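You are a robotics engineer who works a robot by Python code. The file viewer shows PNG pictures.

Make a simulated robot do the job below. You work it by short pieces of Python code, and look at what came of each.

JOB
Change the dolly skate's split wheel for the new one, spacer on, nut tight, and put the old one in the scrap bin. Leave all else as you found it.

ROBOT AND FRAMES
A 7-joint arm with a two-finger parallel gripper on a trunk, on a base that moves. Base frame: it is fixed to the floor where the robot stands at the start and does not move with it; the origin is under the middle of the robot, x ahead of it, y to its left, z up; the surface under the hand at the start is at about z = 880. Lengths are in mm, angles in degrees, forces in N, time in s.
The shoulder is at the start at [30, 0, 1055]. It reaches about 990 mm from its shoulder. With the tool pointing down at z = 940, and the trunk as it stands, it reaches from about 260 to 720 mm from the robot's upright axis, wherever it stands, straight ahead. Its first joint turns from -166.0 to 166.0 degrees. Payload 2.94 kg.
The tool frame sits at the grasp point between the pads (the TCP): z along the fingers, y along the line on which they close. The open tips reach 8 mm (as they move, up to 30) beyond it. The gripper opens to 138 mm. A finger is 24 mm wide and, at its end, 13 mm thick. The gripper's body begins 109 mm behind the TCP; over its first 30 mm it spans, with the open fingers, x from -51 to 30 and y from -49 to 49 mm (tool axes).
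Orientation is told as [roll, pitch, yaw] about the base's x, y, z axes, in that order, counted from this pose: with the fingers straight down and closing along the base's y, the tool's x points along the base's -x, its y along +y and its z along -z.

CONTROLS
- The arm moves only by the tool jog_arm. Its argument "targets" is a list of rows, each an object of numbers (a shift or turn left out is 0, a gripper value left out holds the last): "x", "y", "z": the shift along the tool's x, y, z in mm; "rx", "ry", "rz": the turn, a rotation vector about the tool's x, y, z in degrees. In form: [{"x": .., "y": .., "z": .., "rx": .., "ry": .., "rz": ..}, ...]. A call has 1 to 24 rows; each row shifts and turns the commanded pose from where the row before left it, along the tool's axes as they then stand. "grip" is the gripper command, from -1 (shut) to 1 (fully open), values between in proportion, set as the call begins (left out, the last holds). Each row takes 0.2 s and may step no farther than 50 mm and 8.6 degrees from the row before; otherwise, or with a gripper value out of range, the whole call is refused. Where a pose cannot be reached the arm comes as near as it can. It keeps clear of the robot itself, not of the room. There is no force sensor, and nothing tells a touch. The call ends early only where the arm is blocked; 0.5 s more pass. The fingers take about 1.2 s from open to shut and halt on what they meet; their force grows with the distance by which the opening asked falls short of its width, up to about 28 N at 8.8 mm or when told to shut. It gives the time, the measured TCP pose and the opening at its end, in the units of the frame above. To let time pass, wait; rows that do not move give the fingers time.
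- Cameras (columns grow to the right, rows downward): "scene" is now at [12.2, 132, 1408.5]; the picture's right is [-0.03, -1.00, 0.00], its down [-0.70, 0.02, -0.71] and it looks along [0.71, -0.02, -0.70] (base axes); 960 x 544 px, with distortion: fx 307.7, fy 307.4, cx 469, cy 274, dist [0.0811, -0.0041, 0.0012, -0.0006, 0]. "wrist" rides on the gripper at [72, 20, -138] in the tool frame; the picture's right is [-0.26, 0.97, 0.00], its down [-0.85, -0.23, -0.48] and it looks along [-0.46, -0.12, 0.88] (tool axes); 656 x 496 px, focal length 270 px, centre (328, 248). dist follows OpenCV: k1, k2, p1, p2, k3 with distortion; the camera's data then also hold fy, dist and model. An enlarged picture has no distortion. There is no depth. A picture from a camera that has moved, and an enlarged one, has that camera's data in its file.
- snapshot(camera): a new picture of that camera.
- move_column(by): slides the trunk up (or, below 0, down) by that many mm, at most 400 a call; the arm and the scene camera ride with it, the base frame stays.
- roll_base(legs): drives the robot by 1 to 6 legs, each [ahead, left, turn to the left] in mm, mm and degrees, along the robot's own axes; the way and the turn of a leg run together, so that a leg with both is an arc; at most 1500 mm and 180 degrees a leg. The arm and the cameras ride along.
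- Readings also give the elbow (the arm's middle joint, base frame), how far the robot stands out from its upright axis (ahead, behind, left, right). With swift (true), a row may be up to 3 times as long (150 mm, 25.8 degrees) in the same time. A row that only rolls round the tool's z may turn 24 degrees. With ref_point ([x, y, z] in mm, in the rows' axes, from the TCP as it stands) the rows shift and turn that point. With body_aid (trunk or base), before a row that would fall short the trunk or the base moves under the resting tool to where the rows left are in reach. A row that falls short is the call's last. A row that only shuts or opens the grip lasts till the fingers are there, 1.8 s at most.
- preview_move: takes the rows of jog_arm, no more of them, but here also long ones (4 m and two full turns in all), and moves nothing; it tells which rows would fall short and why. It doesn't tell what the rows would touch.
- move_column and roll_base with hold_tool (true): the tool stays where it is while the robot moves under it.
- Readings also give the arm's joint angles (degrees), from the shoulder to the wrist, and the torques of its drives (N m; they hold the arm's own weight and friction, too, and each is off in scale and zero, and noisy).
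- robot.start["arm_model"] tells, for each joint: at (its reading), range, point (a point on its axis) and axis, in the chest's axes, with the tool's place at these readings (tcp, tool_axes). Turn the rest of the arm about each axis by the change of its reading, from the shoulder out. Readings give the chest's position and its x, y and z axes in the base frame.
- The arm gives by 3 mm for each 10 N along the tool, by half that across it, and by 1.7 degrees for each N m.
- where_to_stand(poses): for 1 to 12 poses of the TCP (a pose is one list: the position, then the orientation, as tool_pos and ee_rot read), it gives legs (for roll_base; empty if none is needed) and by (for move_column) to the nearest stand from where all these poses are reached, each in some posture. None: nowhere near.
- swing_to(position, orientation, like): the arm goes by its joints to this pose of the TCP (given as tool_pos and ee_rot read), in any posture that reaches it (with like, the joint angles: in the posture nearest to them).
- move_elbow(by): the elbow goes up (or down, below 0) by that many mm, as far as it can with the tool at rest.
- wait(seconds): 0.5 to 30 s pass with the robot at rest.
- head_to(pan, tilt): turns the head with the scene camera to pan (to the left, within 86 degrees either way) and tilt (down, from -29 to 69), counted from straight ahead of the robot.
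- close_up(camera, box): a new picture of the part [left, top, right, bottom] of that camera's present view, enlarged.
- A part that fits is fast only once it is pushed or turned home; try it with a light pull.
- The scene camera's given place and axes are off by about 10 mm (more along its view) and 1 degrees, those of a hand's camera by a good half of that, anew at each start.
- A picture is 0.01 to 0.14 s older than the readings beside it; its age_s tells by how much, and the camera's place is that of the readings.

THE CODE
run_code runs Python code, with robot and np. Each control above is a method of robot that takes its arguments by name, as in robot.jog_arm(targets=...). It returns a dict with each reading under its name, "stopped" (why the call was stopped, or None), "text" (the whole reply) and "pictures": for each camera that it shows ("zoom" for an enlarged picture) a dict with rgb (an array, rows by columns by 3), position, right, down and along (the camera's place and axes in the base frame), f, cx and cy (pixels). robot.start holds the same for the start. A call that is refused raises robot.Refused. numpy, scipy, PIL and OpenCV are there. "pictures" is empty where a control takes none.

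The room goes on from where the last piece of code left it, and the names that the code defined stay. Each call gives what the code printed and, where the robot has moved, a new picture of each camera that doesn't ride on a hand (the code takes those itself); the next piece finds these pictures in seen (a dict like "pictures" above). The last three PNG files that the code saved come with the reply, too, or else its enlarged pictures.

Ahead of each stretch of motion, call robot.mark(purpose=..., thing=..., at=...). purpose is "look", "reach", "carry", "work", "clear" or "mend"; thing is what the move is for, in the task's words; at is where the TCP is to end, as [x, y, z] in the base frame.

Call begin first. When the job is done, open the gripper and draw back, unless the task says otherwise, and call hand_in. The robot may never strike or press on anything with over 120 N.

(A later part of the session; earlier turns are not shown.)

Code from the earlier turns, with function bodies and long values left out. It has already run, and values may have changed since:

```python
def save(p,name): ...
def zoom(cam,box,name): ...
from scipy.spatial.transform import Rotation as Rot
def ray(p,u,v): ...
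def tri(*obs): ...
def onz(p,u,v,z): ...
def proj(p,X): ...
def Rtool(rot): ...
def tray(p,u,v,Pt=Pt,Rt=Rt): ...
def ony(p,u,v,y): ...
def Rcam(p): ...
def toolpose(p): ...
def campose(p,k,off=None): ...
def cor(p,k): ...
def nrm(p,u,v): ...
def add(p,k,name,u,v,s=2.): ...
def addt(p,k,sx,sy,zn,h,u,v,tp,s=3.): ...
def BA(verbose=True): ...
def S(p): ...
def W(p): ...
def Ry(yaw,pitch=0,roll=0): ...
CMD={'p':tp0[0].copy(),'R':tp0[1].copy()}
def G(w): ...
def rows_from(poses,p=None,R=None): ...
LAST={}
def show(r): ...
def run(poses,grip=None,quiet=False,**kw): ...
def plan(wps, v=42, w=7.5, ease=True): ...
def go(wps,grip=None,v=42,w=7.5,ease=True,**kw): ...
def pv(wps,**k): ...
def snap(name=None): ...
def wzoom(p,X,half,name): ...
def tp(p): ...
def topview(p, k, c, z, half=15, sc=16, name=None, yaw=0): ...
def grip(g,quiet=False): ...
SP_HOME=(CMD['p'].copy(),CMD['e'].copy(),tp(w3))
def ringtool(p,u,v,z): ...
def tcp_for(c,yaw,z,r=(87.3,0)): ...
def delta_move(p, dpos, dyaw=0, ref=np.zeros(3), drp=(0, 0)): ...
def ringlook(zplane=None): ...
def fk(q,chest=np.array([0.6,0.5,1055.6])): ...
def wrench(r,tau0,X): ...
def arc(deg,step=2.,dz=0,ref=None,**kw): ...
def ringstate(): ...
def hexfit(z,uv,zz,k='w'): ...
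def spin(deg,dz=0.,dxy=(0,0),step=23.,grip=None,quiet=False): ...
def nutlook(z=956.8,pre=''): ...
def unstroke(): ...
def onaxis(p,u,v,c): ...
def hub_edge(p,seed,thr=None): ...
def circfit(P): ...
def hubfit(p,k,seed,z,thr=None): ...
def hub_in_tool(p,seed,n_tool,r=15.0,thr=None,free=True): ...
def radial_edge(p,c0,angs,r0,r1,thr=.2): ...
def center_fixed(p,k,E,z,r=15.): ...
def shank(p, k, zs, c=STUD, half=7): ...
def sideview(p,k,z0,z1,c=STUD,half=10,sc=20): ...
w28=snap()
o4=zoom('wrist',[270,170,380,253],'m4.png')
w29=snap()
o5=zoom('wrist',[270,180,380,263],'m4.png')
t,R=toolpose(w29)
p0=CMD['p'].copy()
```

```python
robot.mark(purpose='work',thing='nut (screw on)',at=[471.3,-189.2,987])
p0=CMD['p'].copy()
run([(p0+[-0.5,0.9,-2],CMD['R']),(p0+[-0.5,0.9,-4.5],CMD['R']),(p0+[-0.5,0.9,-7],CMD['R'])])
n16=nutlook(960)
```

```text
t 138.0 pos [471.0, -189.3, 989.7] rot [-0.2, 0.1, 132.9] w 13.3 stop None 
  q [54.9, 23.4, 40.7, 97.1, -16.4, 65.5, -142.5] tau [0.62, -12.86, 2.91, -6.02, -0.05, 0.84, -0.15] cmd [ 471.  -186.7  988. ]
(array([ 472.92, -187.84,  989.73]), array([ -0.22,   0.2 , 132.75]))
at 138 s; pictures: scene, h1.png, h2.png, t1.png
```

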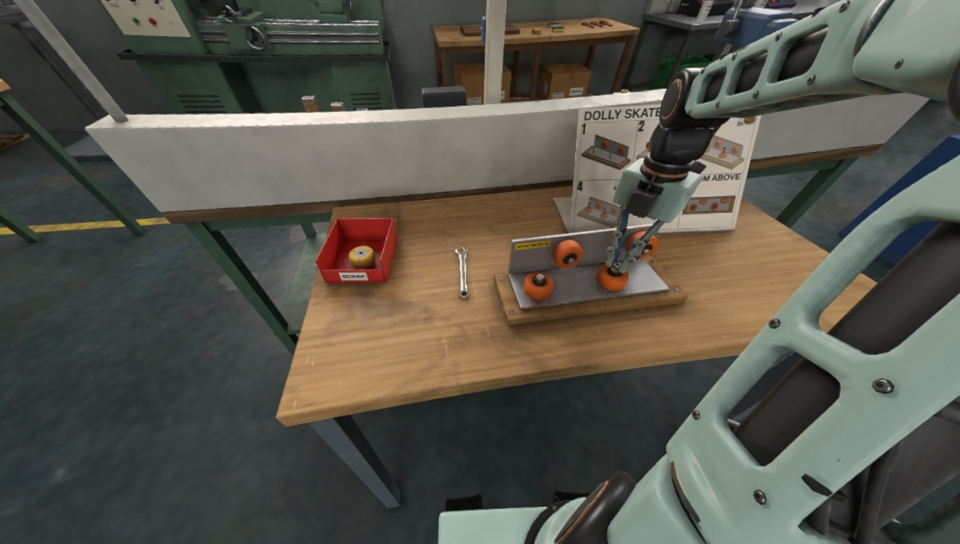

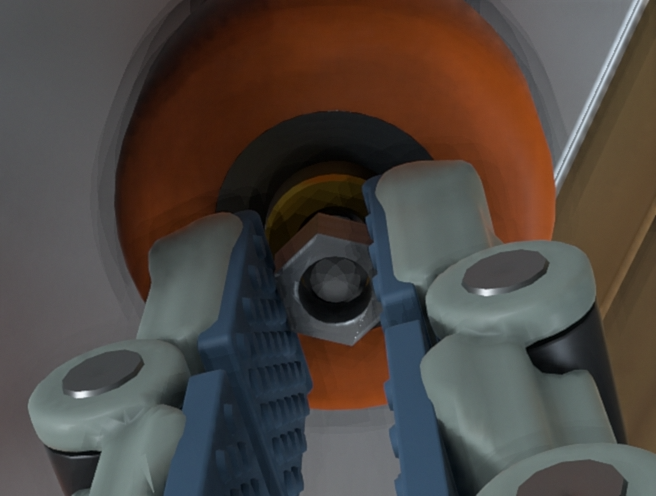

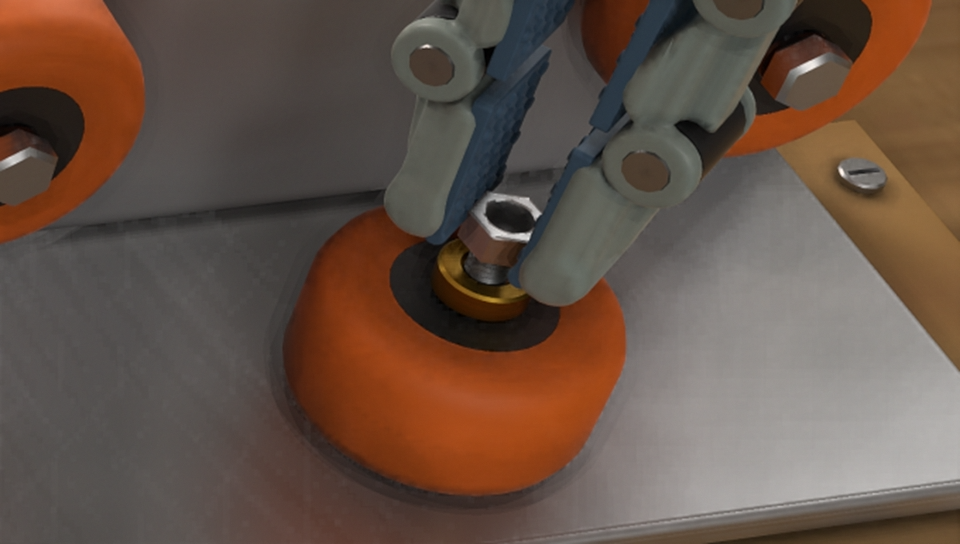

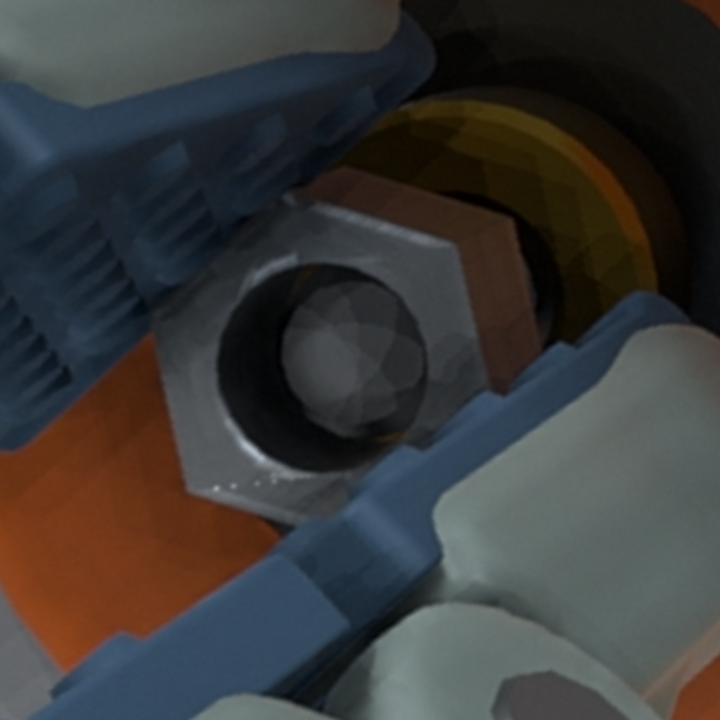

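```python
robot.mark(purpose='work',thing='nut (screw on)',at=[471.3,-189.2,987])
spin(-300,-1.2,(0,-0.6))
n17=nutlook(960)
```

```text
t 141.4 pos [471.1, -190.5, 987.9] rot [0.3, 0.2, -167.1] w 13.3 stop None 
  q [14.4, 19.2, -11.0, 97.3, 4.0, 63.5, 140.5] tau [-0.85, -14.13, 0.24, -6.55, -0.07, 0.83, -0.08] cmd [ 471.  -187.3  986.8]
(array([ 471.16, -189.27,  989.81]), array([   0.26,    0.24, -167.17]))
at 141 s; pictures: scene, h1.png, h2.png, t1.png
```

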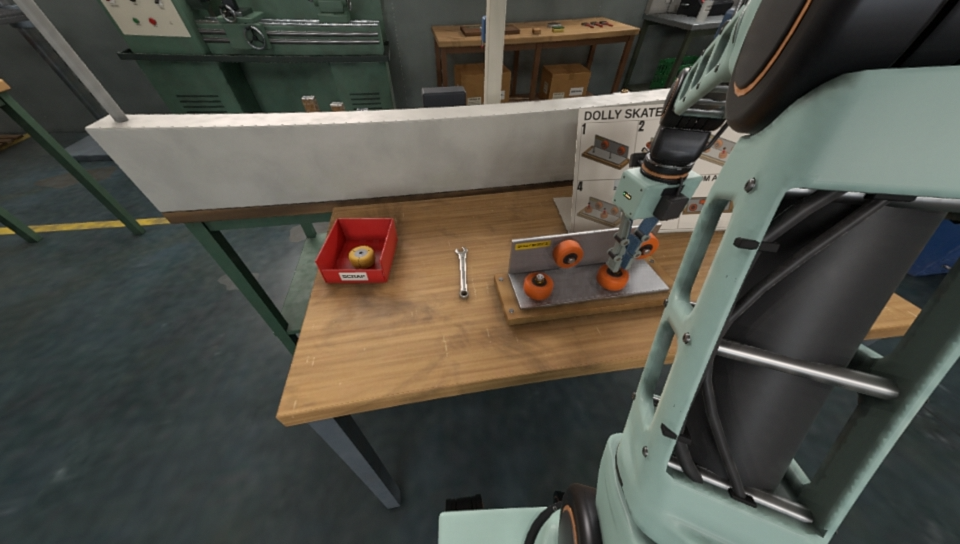

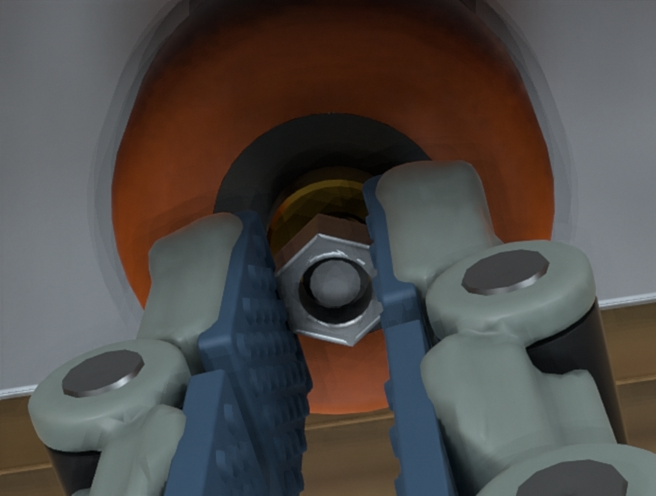

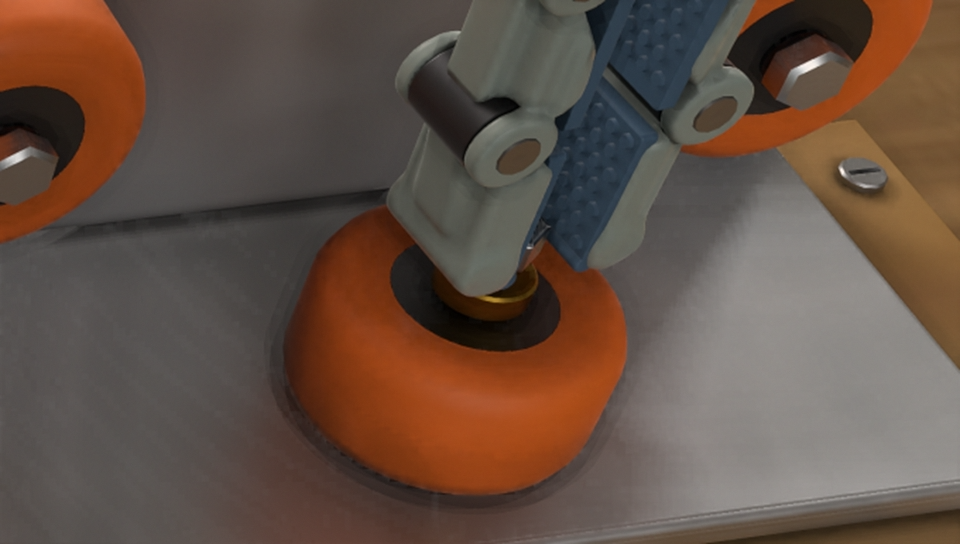

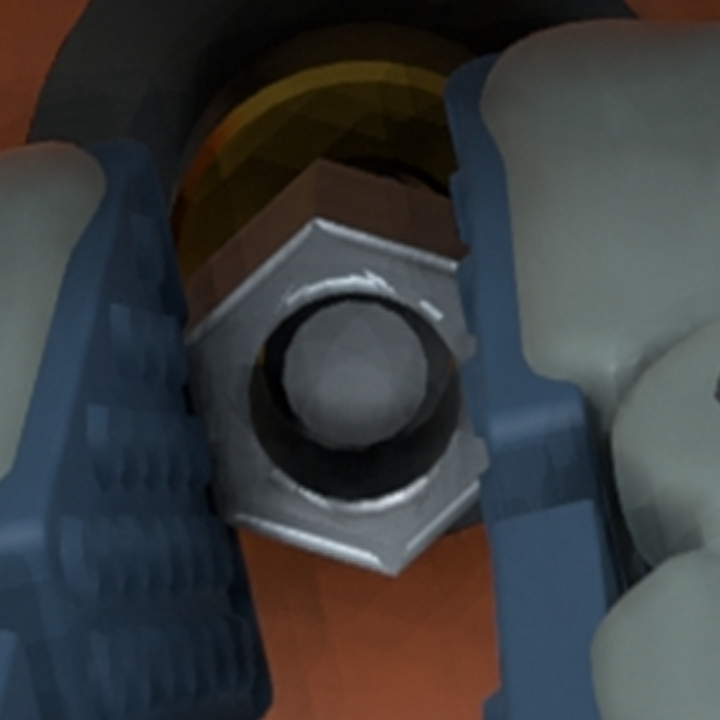

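```python
def onstroke(dzback=0.,deg=300):
    grip(G(24),quiet=True)
    spin(300,dzback,quiet=True)
    grip(-1,quiet=True)
    return spin(-deg,-1.2*deg/300)
robot.mark(purpose='work',thing='nut (screw on)',at=[471.3,-189.2,984])
onstroke(-0.8)
n18=nutlook(961,'a')
onstroke()
n19=nutlook(960)
```

```text
t 149.5 pos [471.1, -190.1, 985.4] rot [0.3, 0.1, -167.2] w 13.5 stop None 
  q [13.7, 19.4, -11.7, 97.5, 4.1, 63.2, 140.6] tau [-0.77, -14.49, 0.15, -6.13, -0.08, 0.73, -0.07] cmd [ 471.  -187.3  984.8]
(array([ 471.07, -188.88,  985.12]), array([   0.34,   -0.03, -167.35]))
t 157.4 pos [471.3, -190.2, 983.1] rot [0.0, 0.1, -167.1] w 13.1 stop None 
  q [14.3, 19.7, -11.3, 97.5, 4.3, 63.1, 140.3] tau [0.6, -15.54, -0.37, -6.85, -0.18, 0.68, -0.02] cmd [ 471.  -187.3  983.6]
(array([ 471.05, -188.89,  983.6 ]), array([  -0.07,    0.1 , -167.24]))
at 157 s; pictures: scene, h1.png, h2.png, t1.png
```

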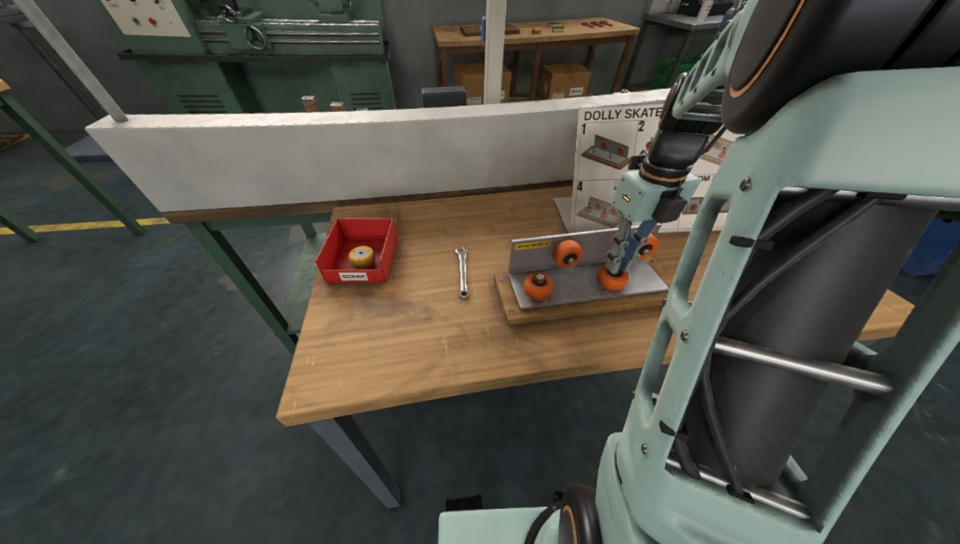

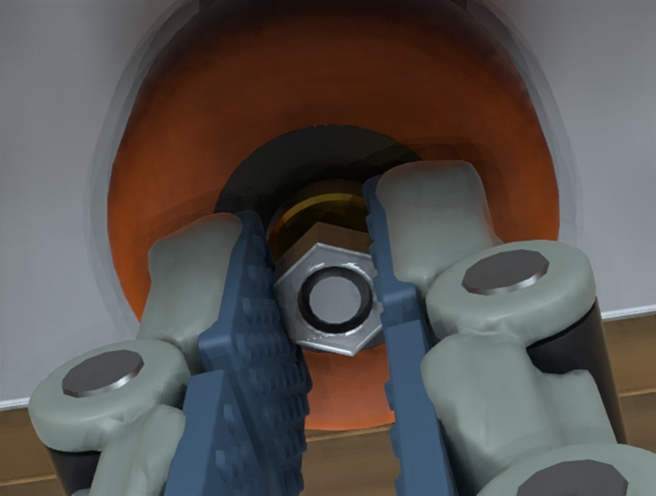

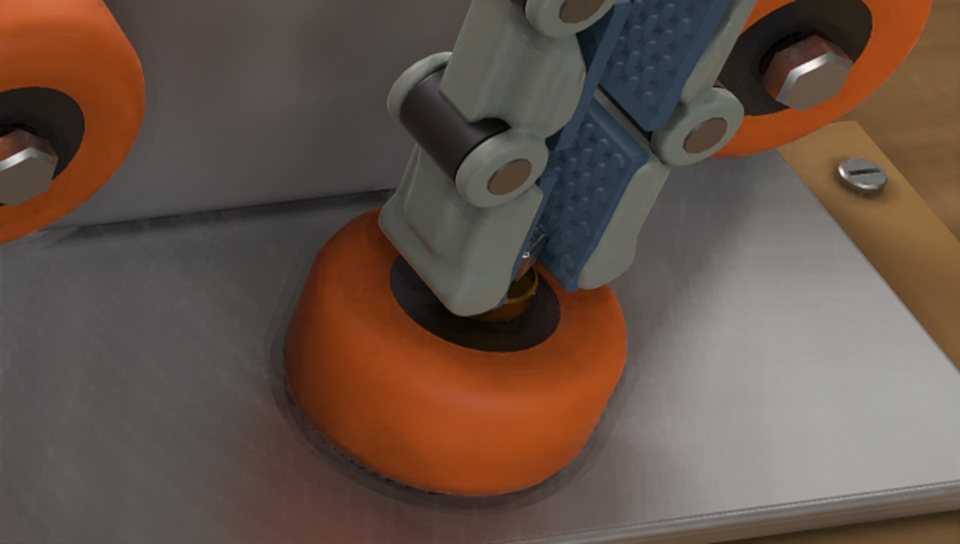

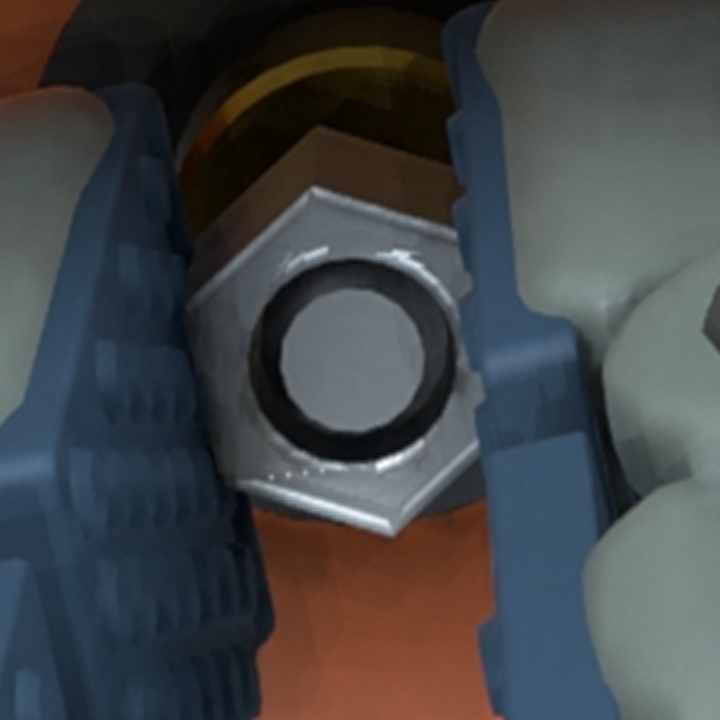

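```python
robot.mark(purpose='work',thing='nut (screw on)',at=[471.3,-189.2,981.5])
onstroke(0.2)
onstroke(0.1)
grip(G(24),quiet=True)
n20=nutlook(957.6)
```

```text
t 165.6 pos [470.3, -190.9, 981.8] rot [0.3, -0.1, -167.3] w 13.5 stop None 
  q [14.0, 19.6, -11.4, 97.6, 4.0, 63.1, 140.7] tau [-1.67, -16.77, 0.89, -8.51, 0.47, 0.43, -0.08] cmd [ 471.  -187.3  982.6]
t 174.0 pos [469.9, -189.6, 981.7] rot [0.2, 0.1, -167.1] w 13.2 stop None 
  q [12.1, 19.8, -13.9, 97.8, 5.2, 62.9, 139.5] tau [-0.35, -14.64, -0.63, -7.38, -0.36, 0.73, -0.07] cmd [ 471.  -187.3  981.5]
(array([ 469.76, -189.8 ,  981.58]), array([   0.18,    0.04, -167.31]))
at 175 s; pictures: scene, h1.png, h2.png, t1.png
```

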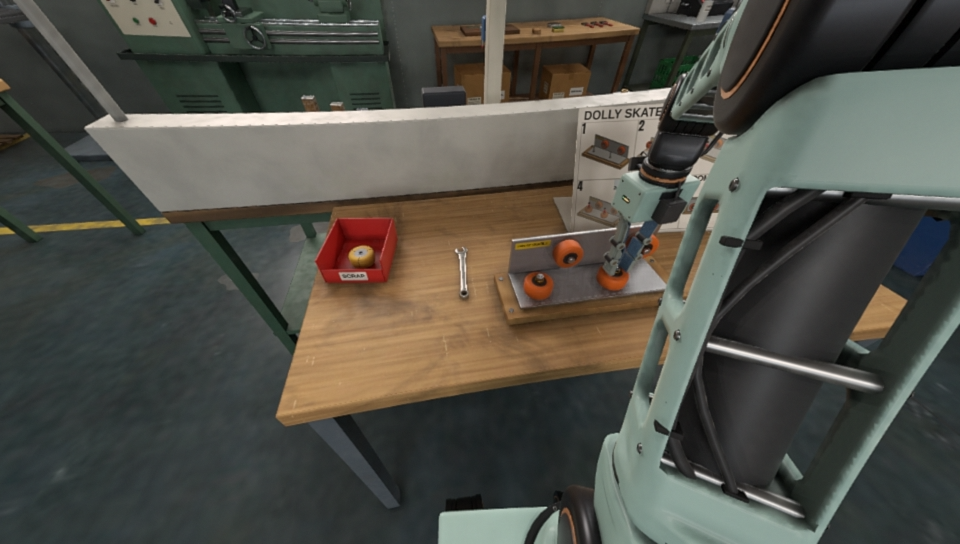

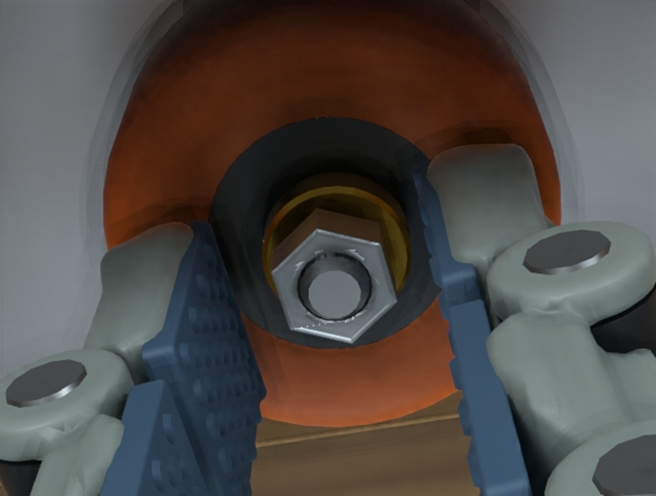

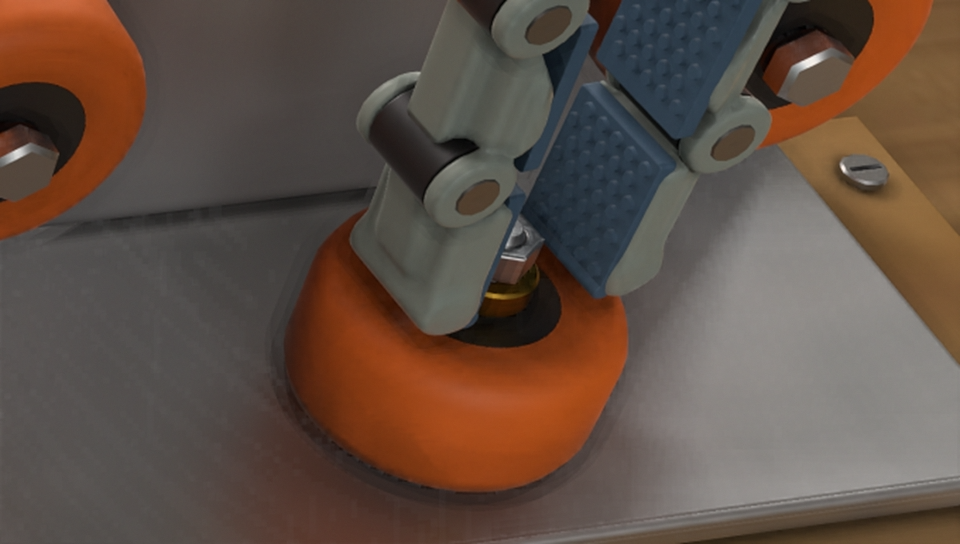

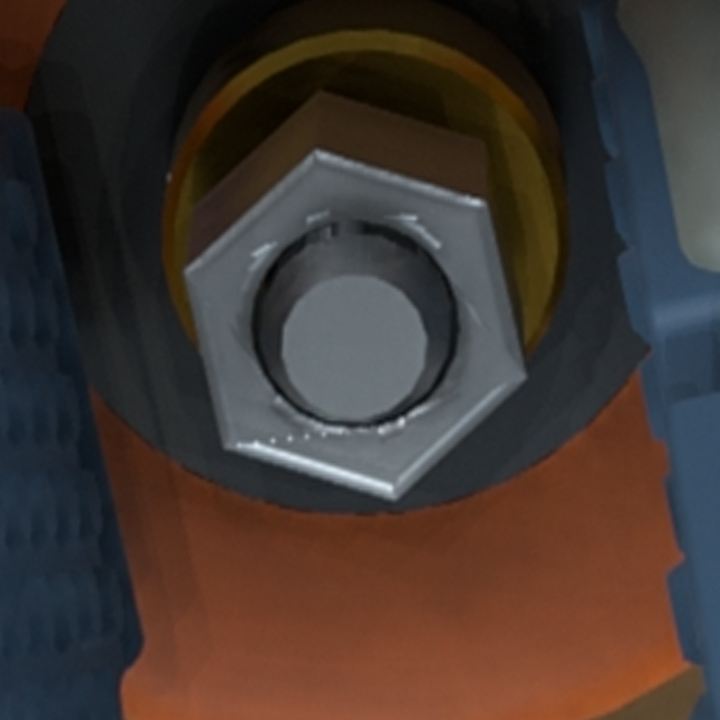

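```python
robot.mark(purpose='work',thing='nut (screw on)',at=[471.3,-189.2,981])
spin(300,0.3,quiet=True)
grip(-1)
spin(-250,-0.9)
n21=nutlook(956.7)
```

```text
t 178.5 pos [472.0, -189.4, 981.7] rot [0.0, -0.1, 133.2] w 13.3 stop None 
  q [54.8, 24.0, 40.7, 97.4, -17.0, 64.9, -142.4] tau [0.05, -13.71, 3.4, -8.22, -0.12, 0.28, -0.13] cmd [ 471.  -187.3  981.8]
t 181.7 pos [472.7, -190.3, 981.3] rot [0.2, -0.2, -117.3] w 13.3 stop None 
  q [19.6, 19.6, -4.5, 97.7, 1.6, 62.5, 92.6] tau [-0.53, -14.74, 0.45, -7.34, -0.03, 1.02, -0.06] cmd [ 471.  -187.3  980.9]
(array([ 470.32, -189.41,  981.6 ]), array([   0.16,   -0.2 , -117.31]))
at 182 s; pictures: scene, h1.png, h2.png, t1.png
```

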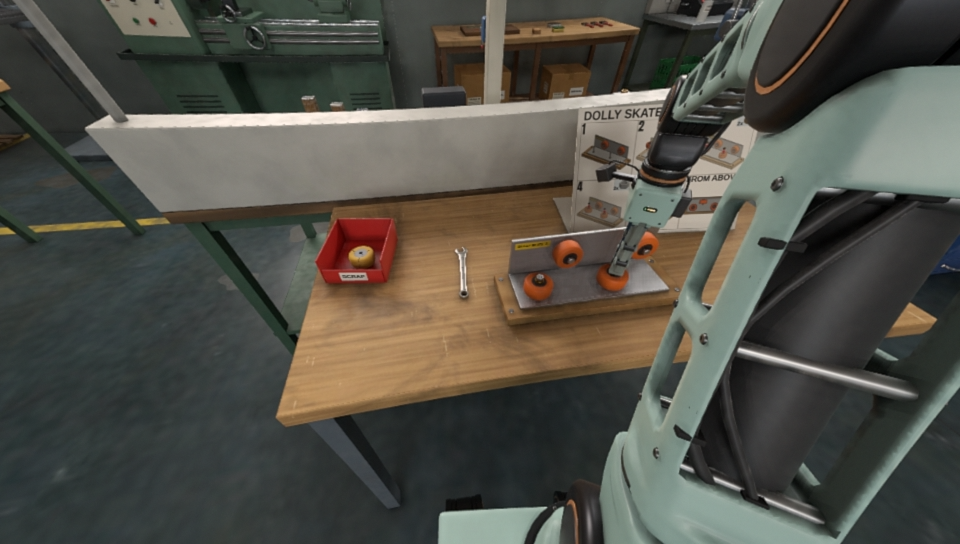

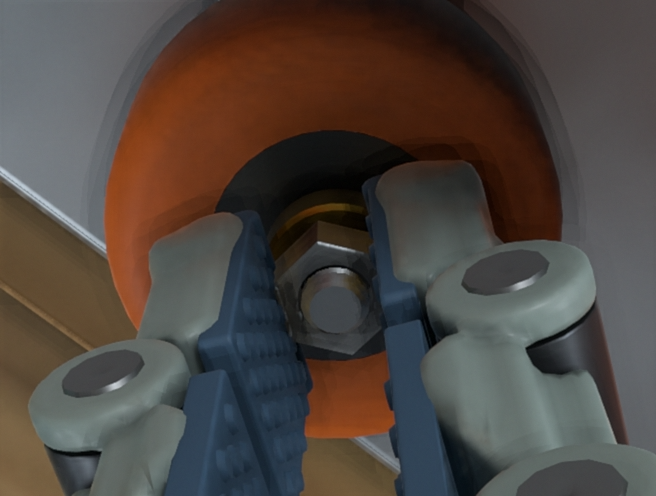

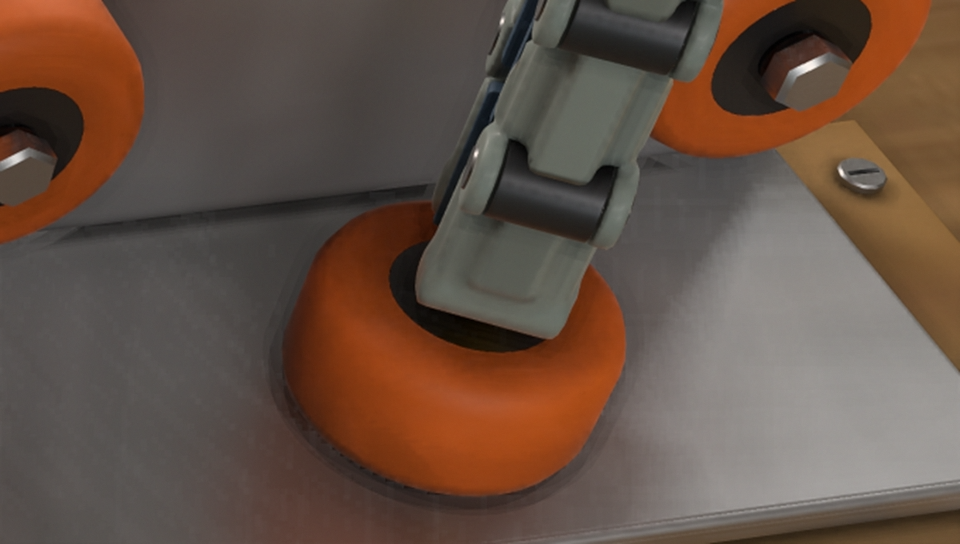

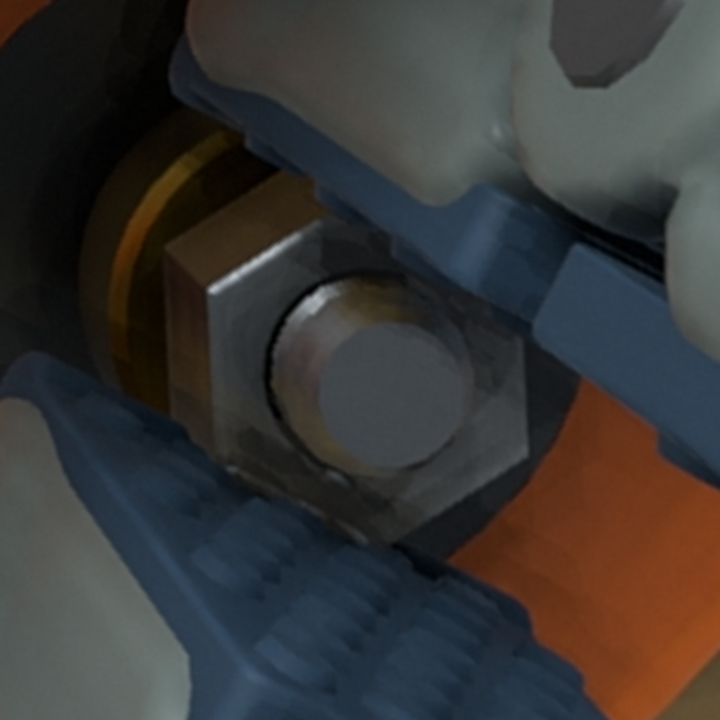

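```python
def roll(deg,n=2):
    r=robot.jog_arm(targets=[{'rz':-deg/n}]*n);CMD['e']=CMD['e']+[0,0,deg];CMD['R']=CMD['R']@Rot.from_euler('z',-deg,degrees=True).as_matrix();LAST['r']=r;return r
for i in range(4):
    r=roll(-16);print(CMD['e'][2],r['ee_rot'],r['grip_width'],r['joint torques'],r['joint angles'][6])
    if r['joint torques'][6]>0.02 or r['grip_width']>13.9:break
n22=nutlook(956.6)
```

```text
-133.0 [0.2, -0.1, -133.4] 13.3 [-0.96, -15.64, 1.57, -6.66, 0.62, 1.07, -0.04] 107.9
-149.0 [0.1, -0.1, -148.7] 13.5 [-0.34, -14.85, -0.08, -7.21, -0.1, 0.89, 0.18] 122.2
(array([ 470.35, -188.62,  981.35]), array([   0.14,   -0.08, -148.84]))
at 183 s; pictures: scene, h1.png, h2.png, t1.png
```

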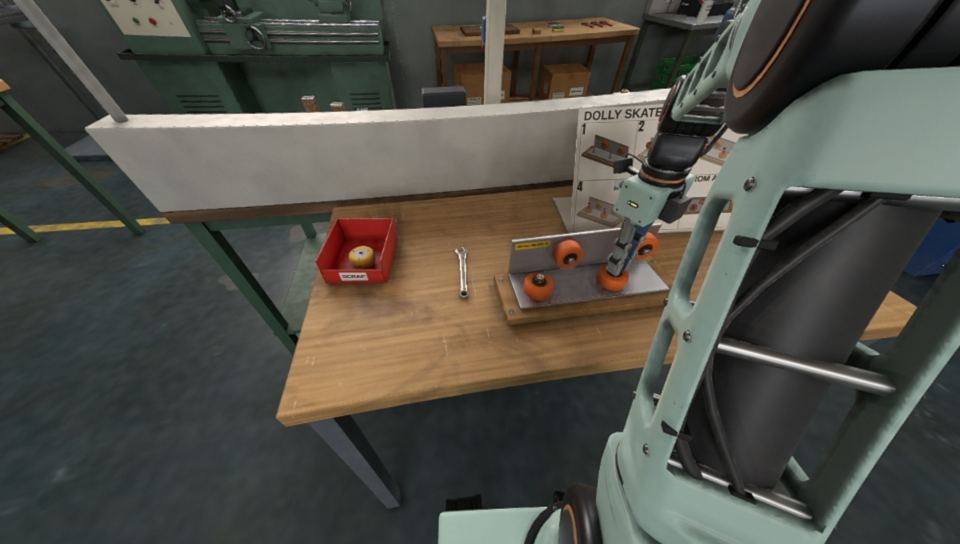

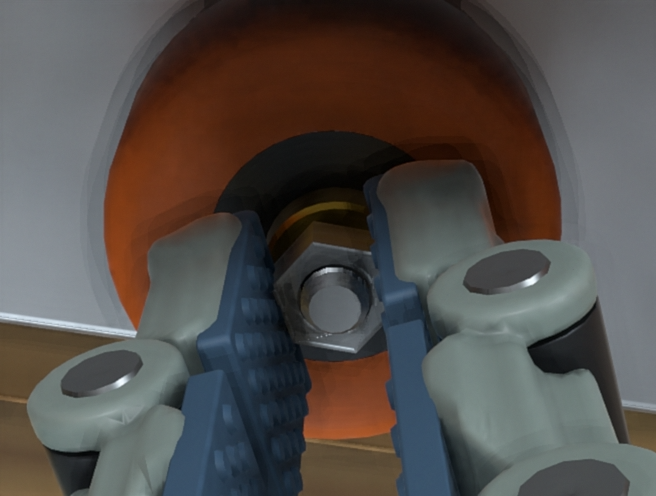

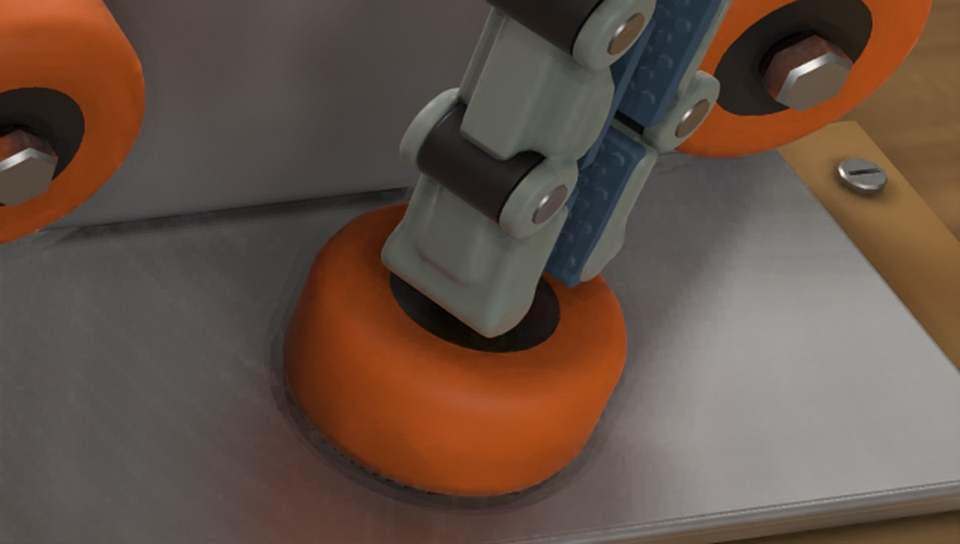

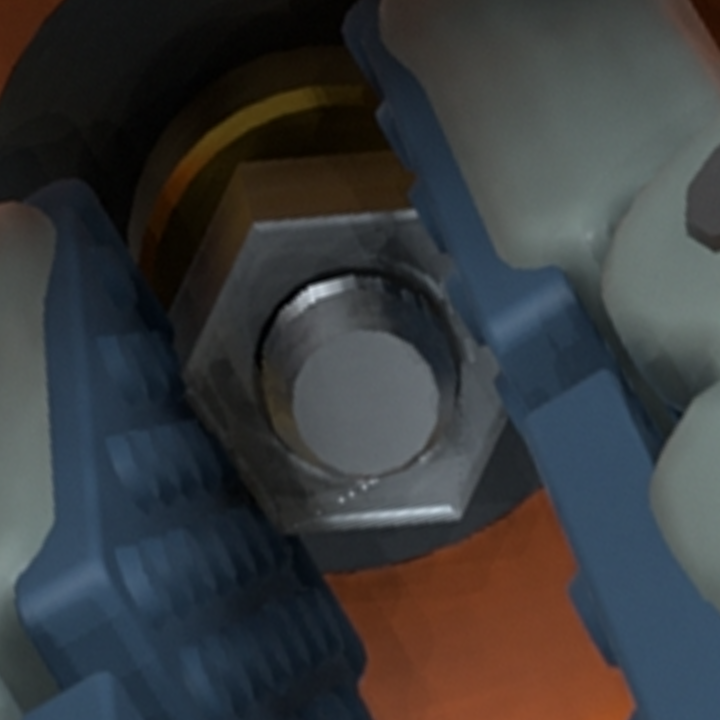

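```python
robot.mark(purpose='clear',thing='nut',at=[471,-189,1030])
grip(G(32),quiet=True)
n23=nutlook(956.6,'a')
p0=CMD['p'].copy()
hp,he,_=SP_HOME
robot.mark(purpose='reach',thing='spanner',at=[565,122.6,930])
go([(p0+[0,0,35],[0,0,-146]),([474,-140,1048],[0,0,-120]),([510,50,1045],[0,0,-45]),(hp+[-2,-2,60],[0,0,-4]),(hp+[0,0.3,18],he)],w=8.3)
w30=snap('w.png');print(tp(w30))
q1=zoom('wrist',[235,50,345,133],'q1.png')
```

```text
(array([ 469.03, -187.86,  981.31]), array([   0.05,   -0.1 , -149.32]))
t 188.6 pos [566.0, 123.9, 926.0] rot [0.2, -0.1, 0.4] w 31.5 stop None 
  q [1.1, 34.6, 20.4, 85.6, -12.9, 61.8, 21.7] tau [-0.52, -18.14, 2.69, -7.96, -0.15, 0.19, -0.12] cmd [565.3 124.1 927.8]
(array([566.32, 123.02, 926.52]), array([ 0.15, -0.22,  0.29]))
at 189 s; pictures: scene, at1.png, w.png, q1.png
```

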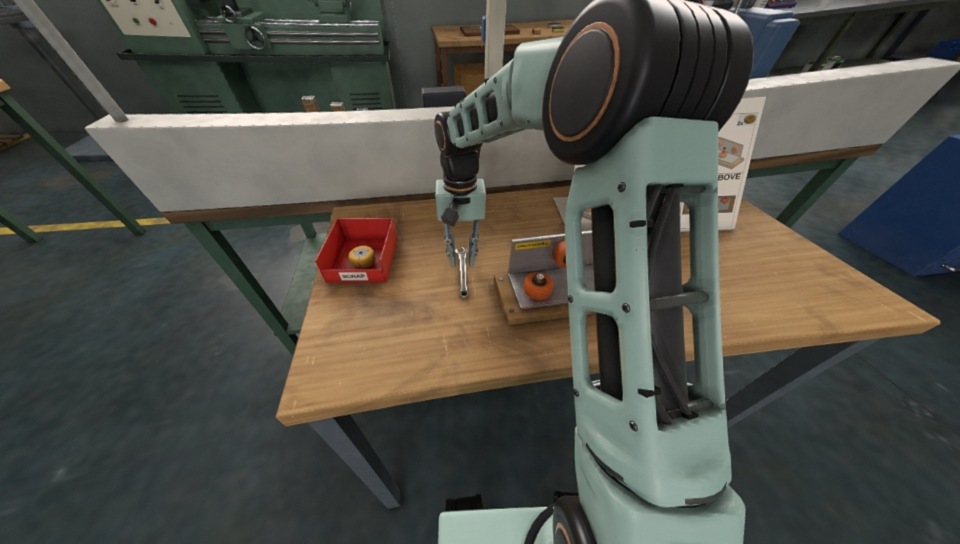

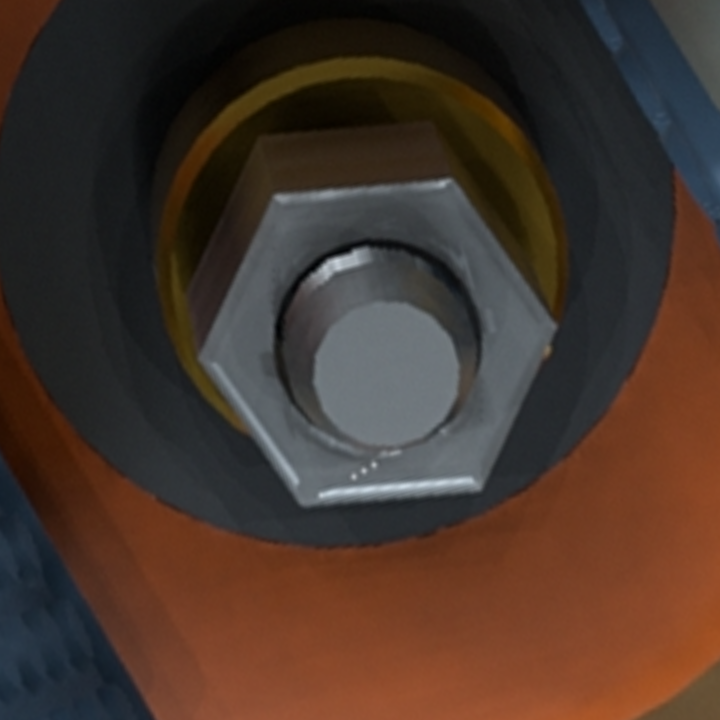

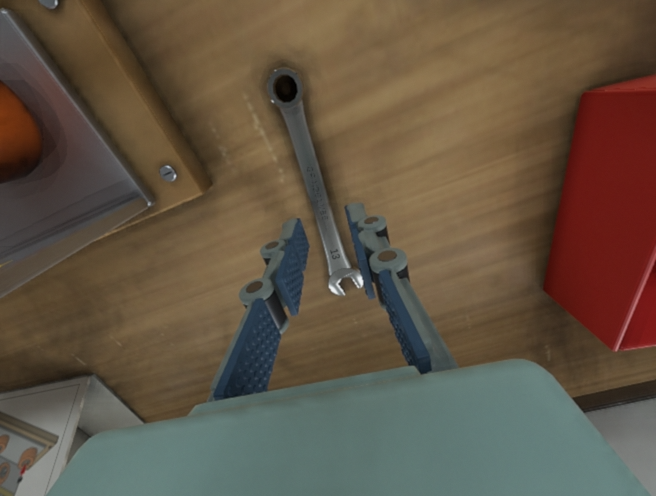

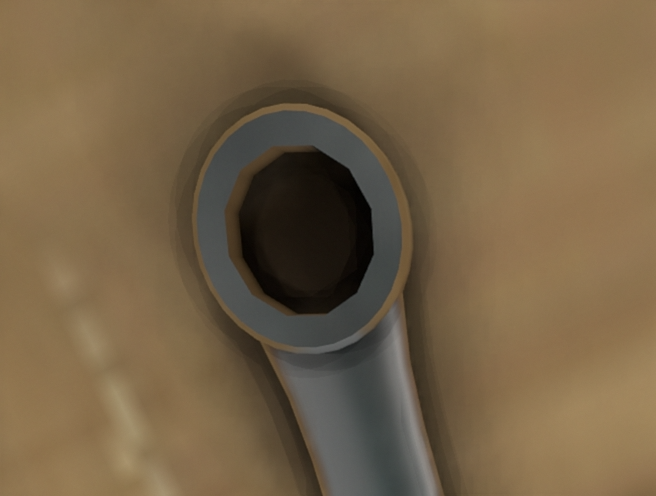

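```python
print(onz(W(q1),299,230,887.8))
robot.mark(purpose='reach',thing='spanner',at=[565,122.6,910.5])
go([(hp+[0,0.2,0.2],he)],v=8,quiet=True)
grip(-1)
w31=snap();print(tp(w31));SP2=(CMD['p'].copy(),CMD['e'].copy())
q2=zoom('wrist',[228,45,338,128],'q1.png')
```

```text
[478.65 122.08 887.8 ]
t 190.5 pos [565.7, 123.3, 909.9] rot [0.2, -0.1, 0.4] w 14.3 stop None 
  q [0.9, 35.7, 20.0, 86.7, -13.2, 59.7, 21.9] tau [-0.06, -18.87, 2.91, -7.88, -0.11, 0.15, -0.1] cmd [565.3 124.  910. ]
(array([564.82, 122.16, 911.1 ]), array([ 0.07, -0.26,  0.3 ]))
at 191 s; pictures: scene, q1.png
```

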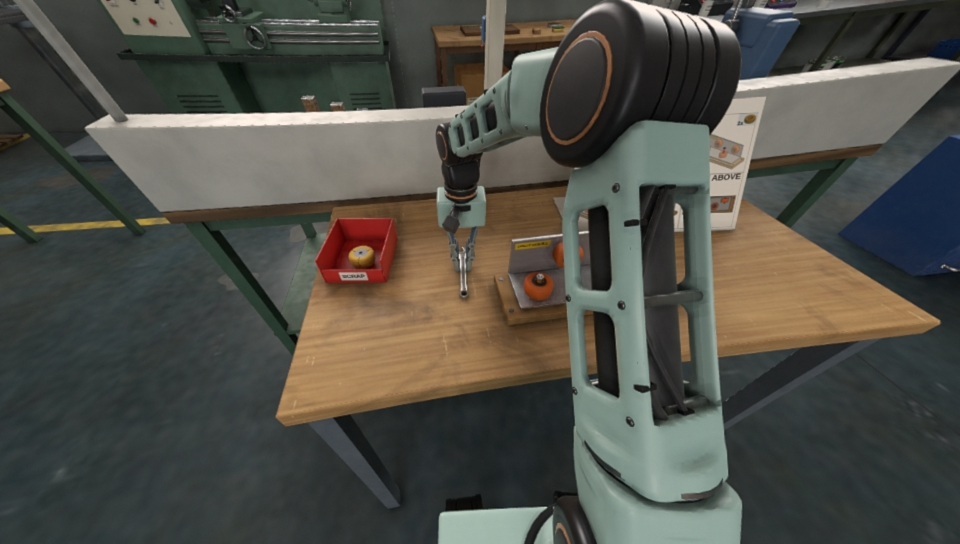

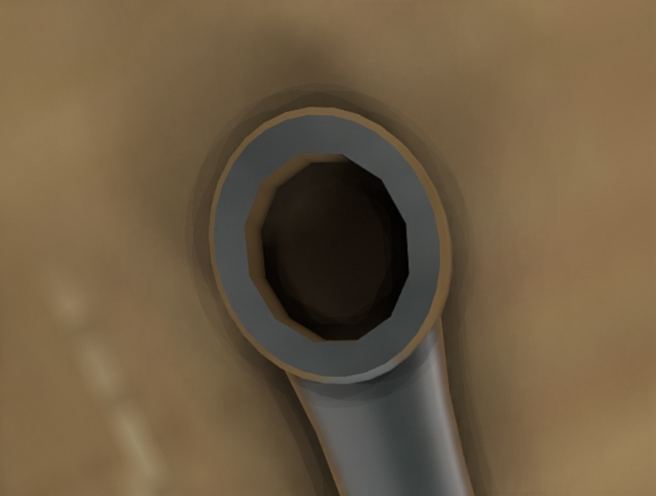

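```python
RT=ringtool(q2,327,247,22.3);print(RT)
end=tcp_for([471.2,-189.2],-115.5,996,RT)+[0,1.2,0]
wps=[([560,122,960],[0,0,-2]),([480,10,1045],[0,0,-52]),([432,-220,1040],[0,0,-106]),(end+[0,0,16],[0,0,-115]),(end,[0,0,-115.5])]
robot.mark(purpose='carry',thing='spanner',at=list(map(float,end)))
go(wps,w=8)
w32,r1=ringlook()
t,R=toolpose(w32);topview(r1,'w',t+R@RT,(t+R@RT)[2],15,24,'t2.png');
```

```text
[87.94  0.4  22.3 ]
t 194.5 pos [432.3, -269.5, 994.4] rot [0.0, 0.0, -115.7] w 14.3 stop None 
  q [28.0, 19.5, -7.2, 95.4, 2.5, 65.2, 79.8] tau [-0.32, -16.21, 0.13, -8.32, -0.1, 0.05, -0.13] cmd [ 432.99 -267.2   996.  ]
(array([ 431.73, -267.72,  995.53]), array([   0.05,   -0.12, -115.93])) ring [ 470.53 -188.86  973.05]
at 194 s; pictures: scene, e1.png, t1.png, t2.png
```

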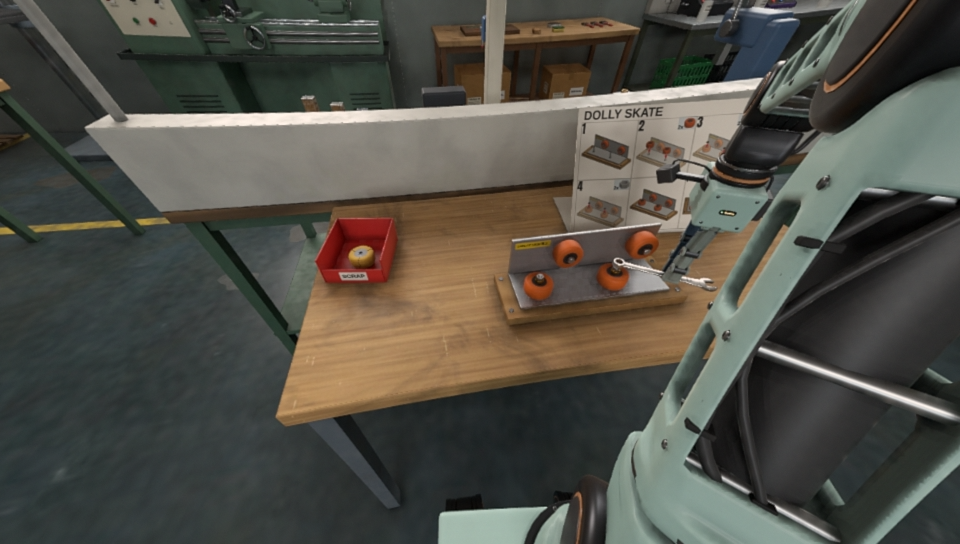

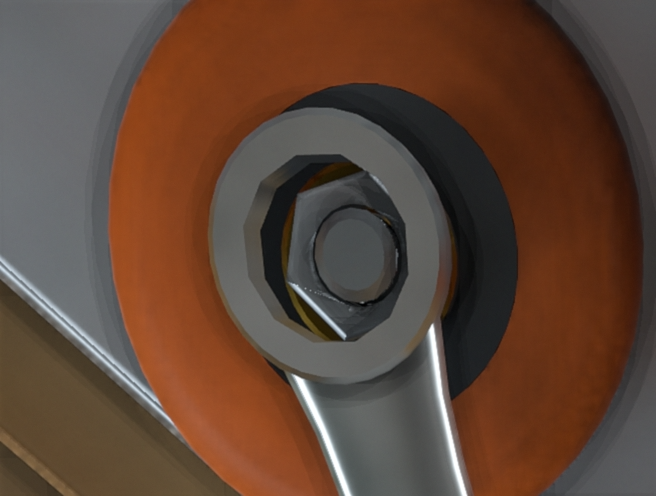

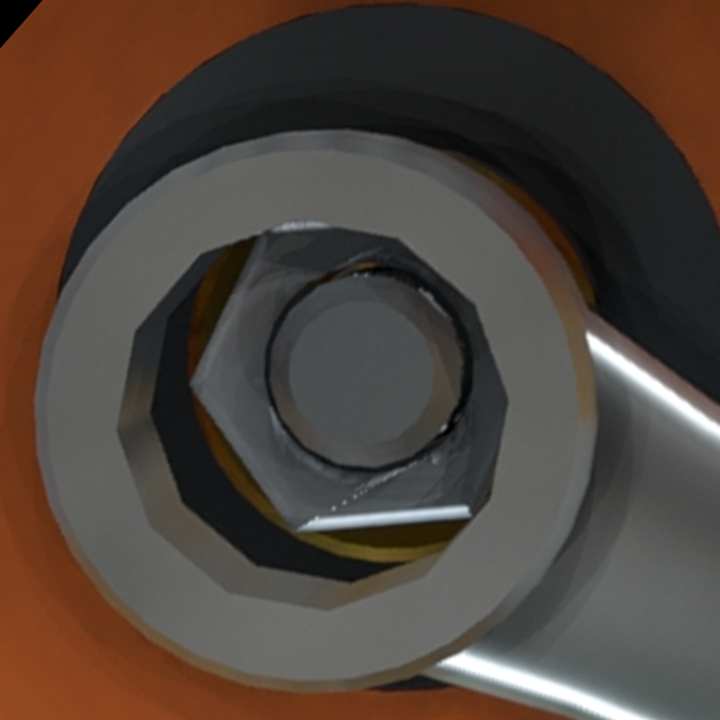

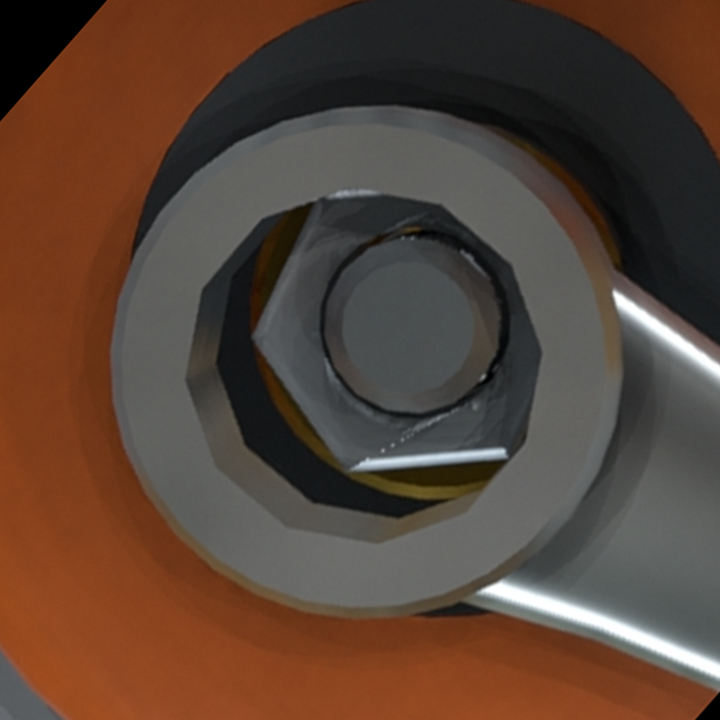

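```python
wp=delta_move(w32,[0.5,-0.4,-6.0],0.1,RT)
robot.mark(purpose='work',thing='spanner on the nut',at=list(map(float,wp[0]-[0,0,7.5])))
go([wp],v=4)
w33,r2=ringlook()
```

```text
t 195.4 pos [434.6, -268.5, 989.9] rot [0.0, -0.1, -115.7] w 14.3 stop None 
  q [27.9, 19.9, -7.2, 95.8, 2.6, 64.4, 79.8] tau [-0.09, -15.4, 0.34, -8.79, -0.09, 0.2, -0.09] cmd [ 433.62 -267.67  990.  ]
(array([ 433.76, -267.75,  988.74]), array([   0.06,   -0.13, -115.7 ])) ring [ 472.24 -188.73  966.24]
at 195 s; pictures: scene, e1.png, t1.png
```

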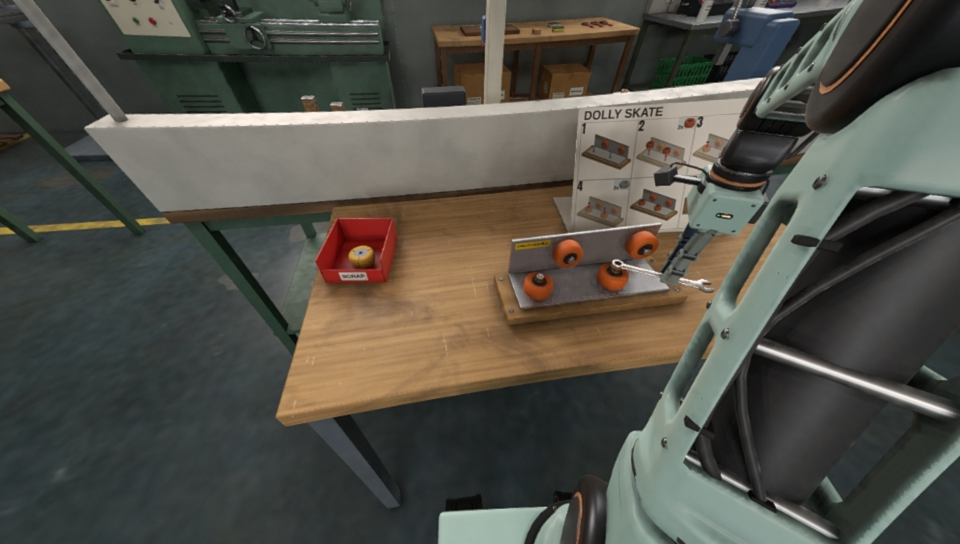

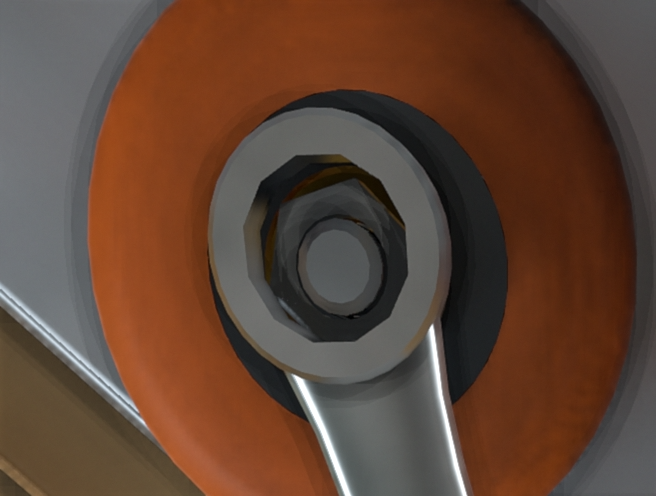

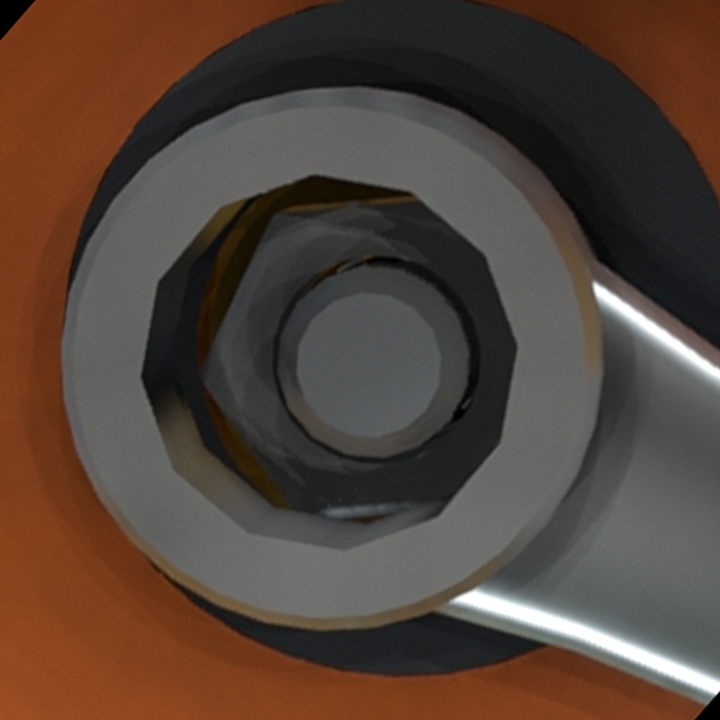

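```python
p0=CMD['p'].copy();d=np.array([-0.6,-0.8,0])
run([(p0+d,CMD['R']),(p0+d+[0,0,-0.8],CMD['R']),(p0+d+[0,0,-2.8],CMD['R']),(p0+d+[0,0,-5.2],CMD['R']),(p0+d+[0,0,-7.2],CMD['R'])])
w34,r3=ringlook()
r4=zoom('scene',[590,245,650,295],'e2.png')
```

```text
t 196.8 pos [431.7, -271.1, 983.0] rot [0.1, 0.1, -115.7] w 14.3 stop None 
  q [28.2, 20.2, -7.3, 96.4, 3.0, 63.5, 79.4] tau [-0.19, -14.38, 0.58, -7.41, -0.08, 0.15, -0.17] cmd [ 433.02 -268.47  982.8 ]
(array([ 431.98, -268.6 ,  984.18]), array([   0.16,    0.05, -115.78])) ring [ 470.65 -189.59  961.96]
at 197 s; pictures: scene, e1.png, t1.png, e2.png
```

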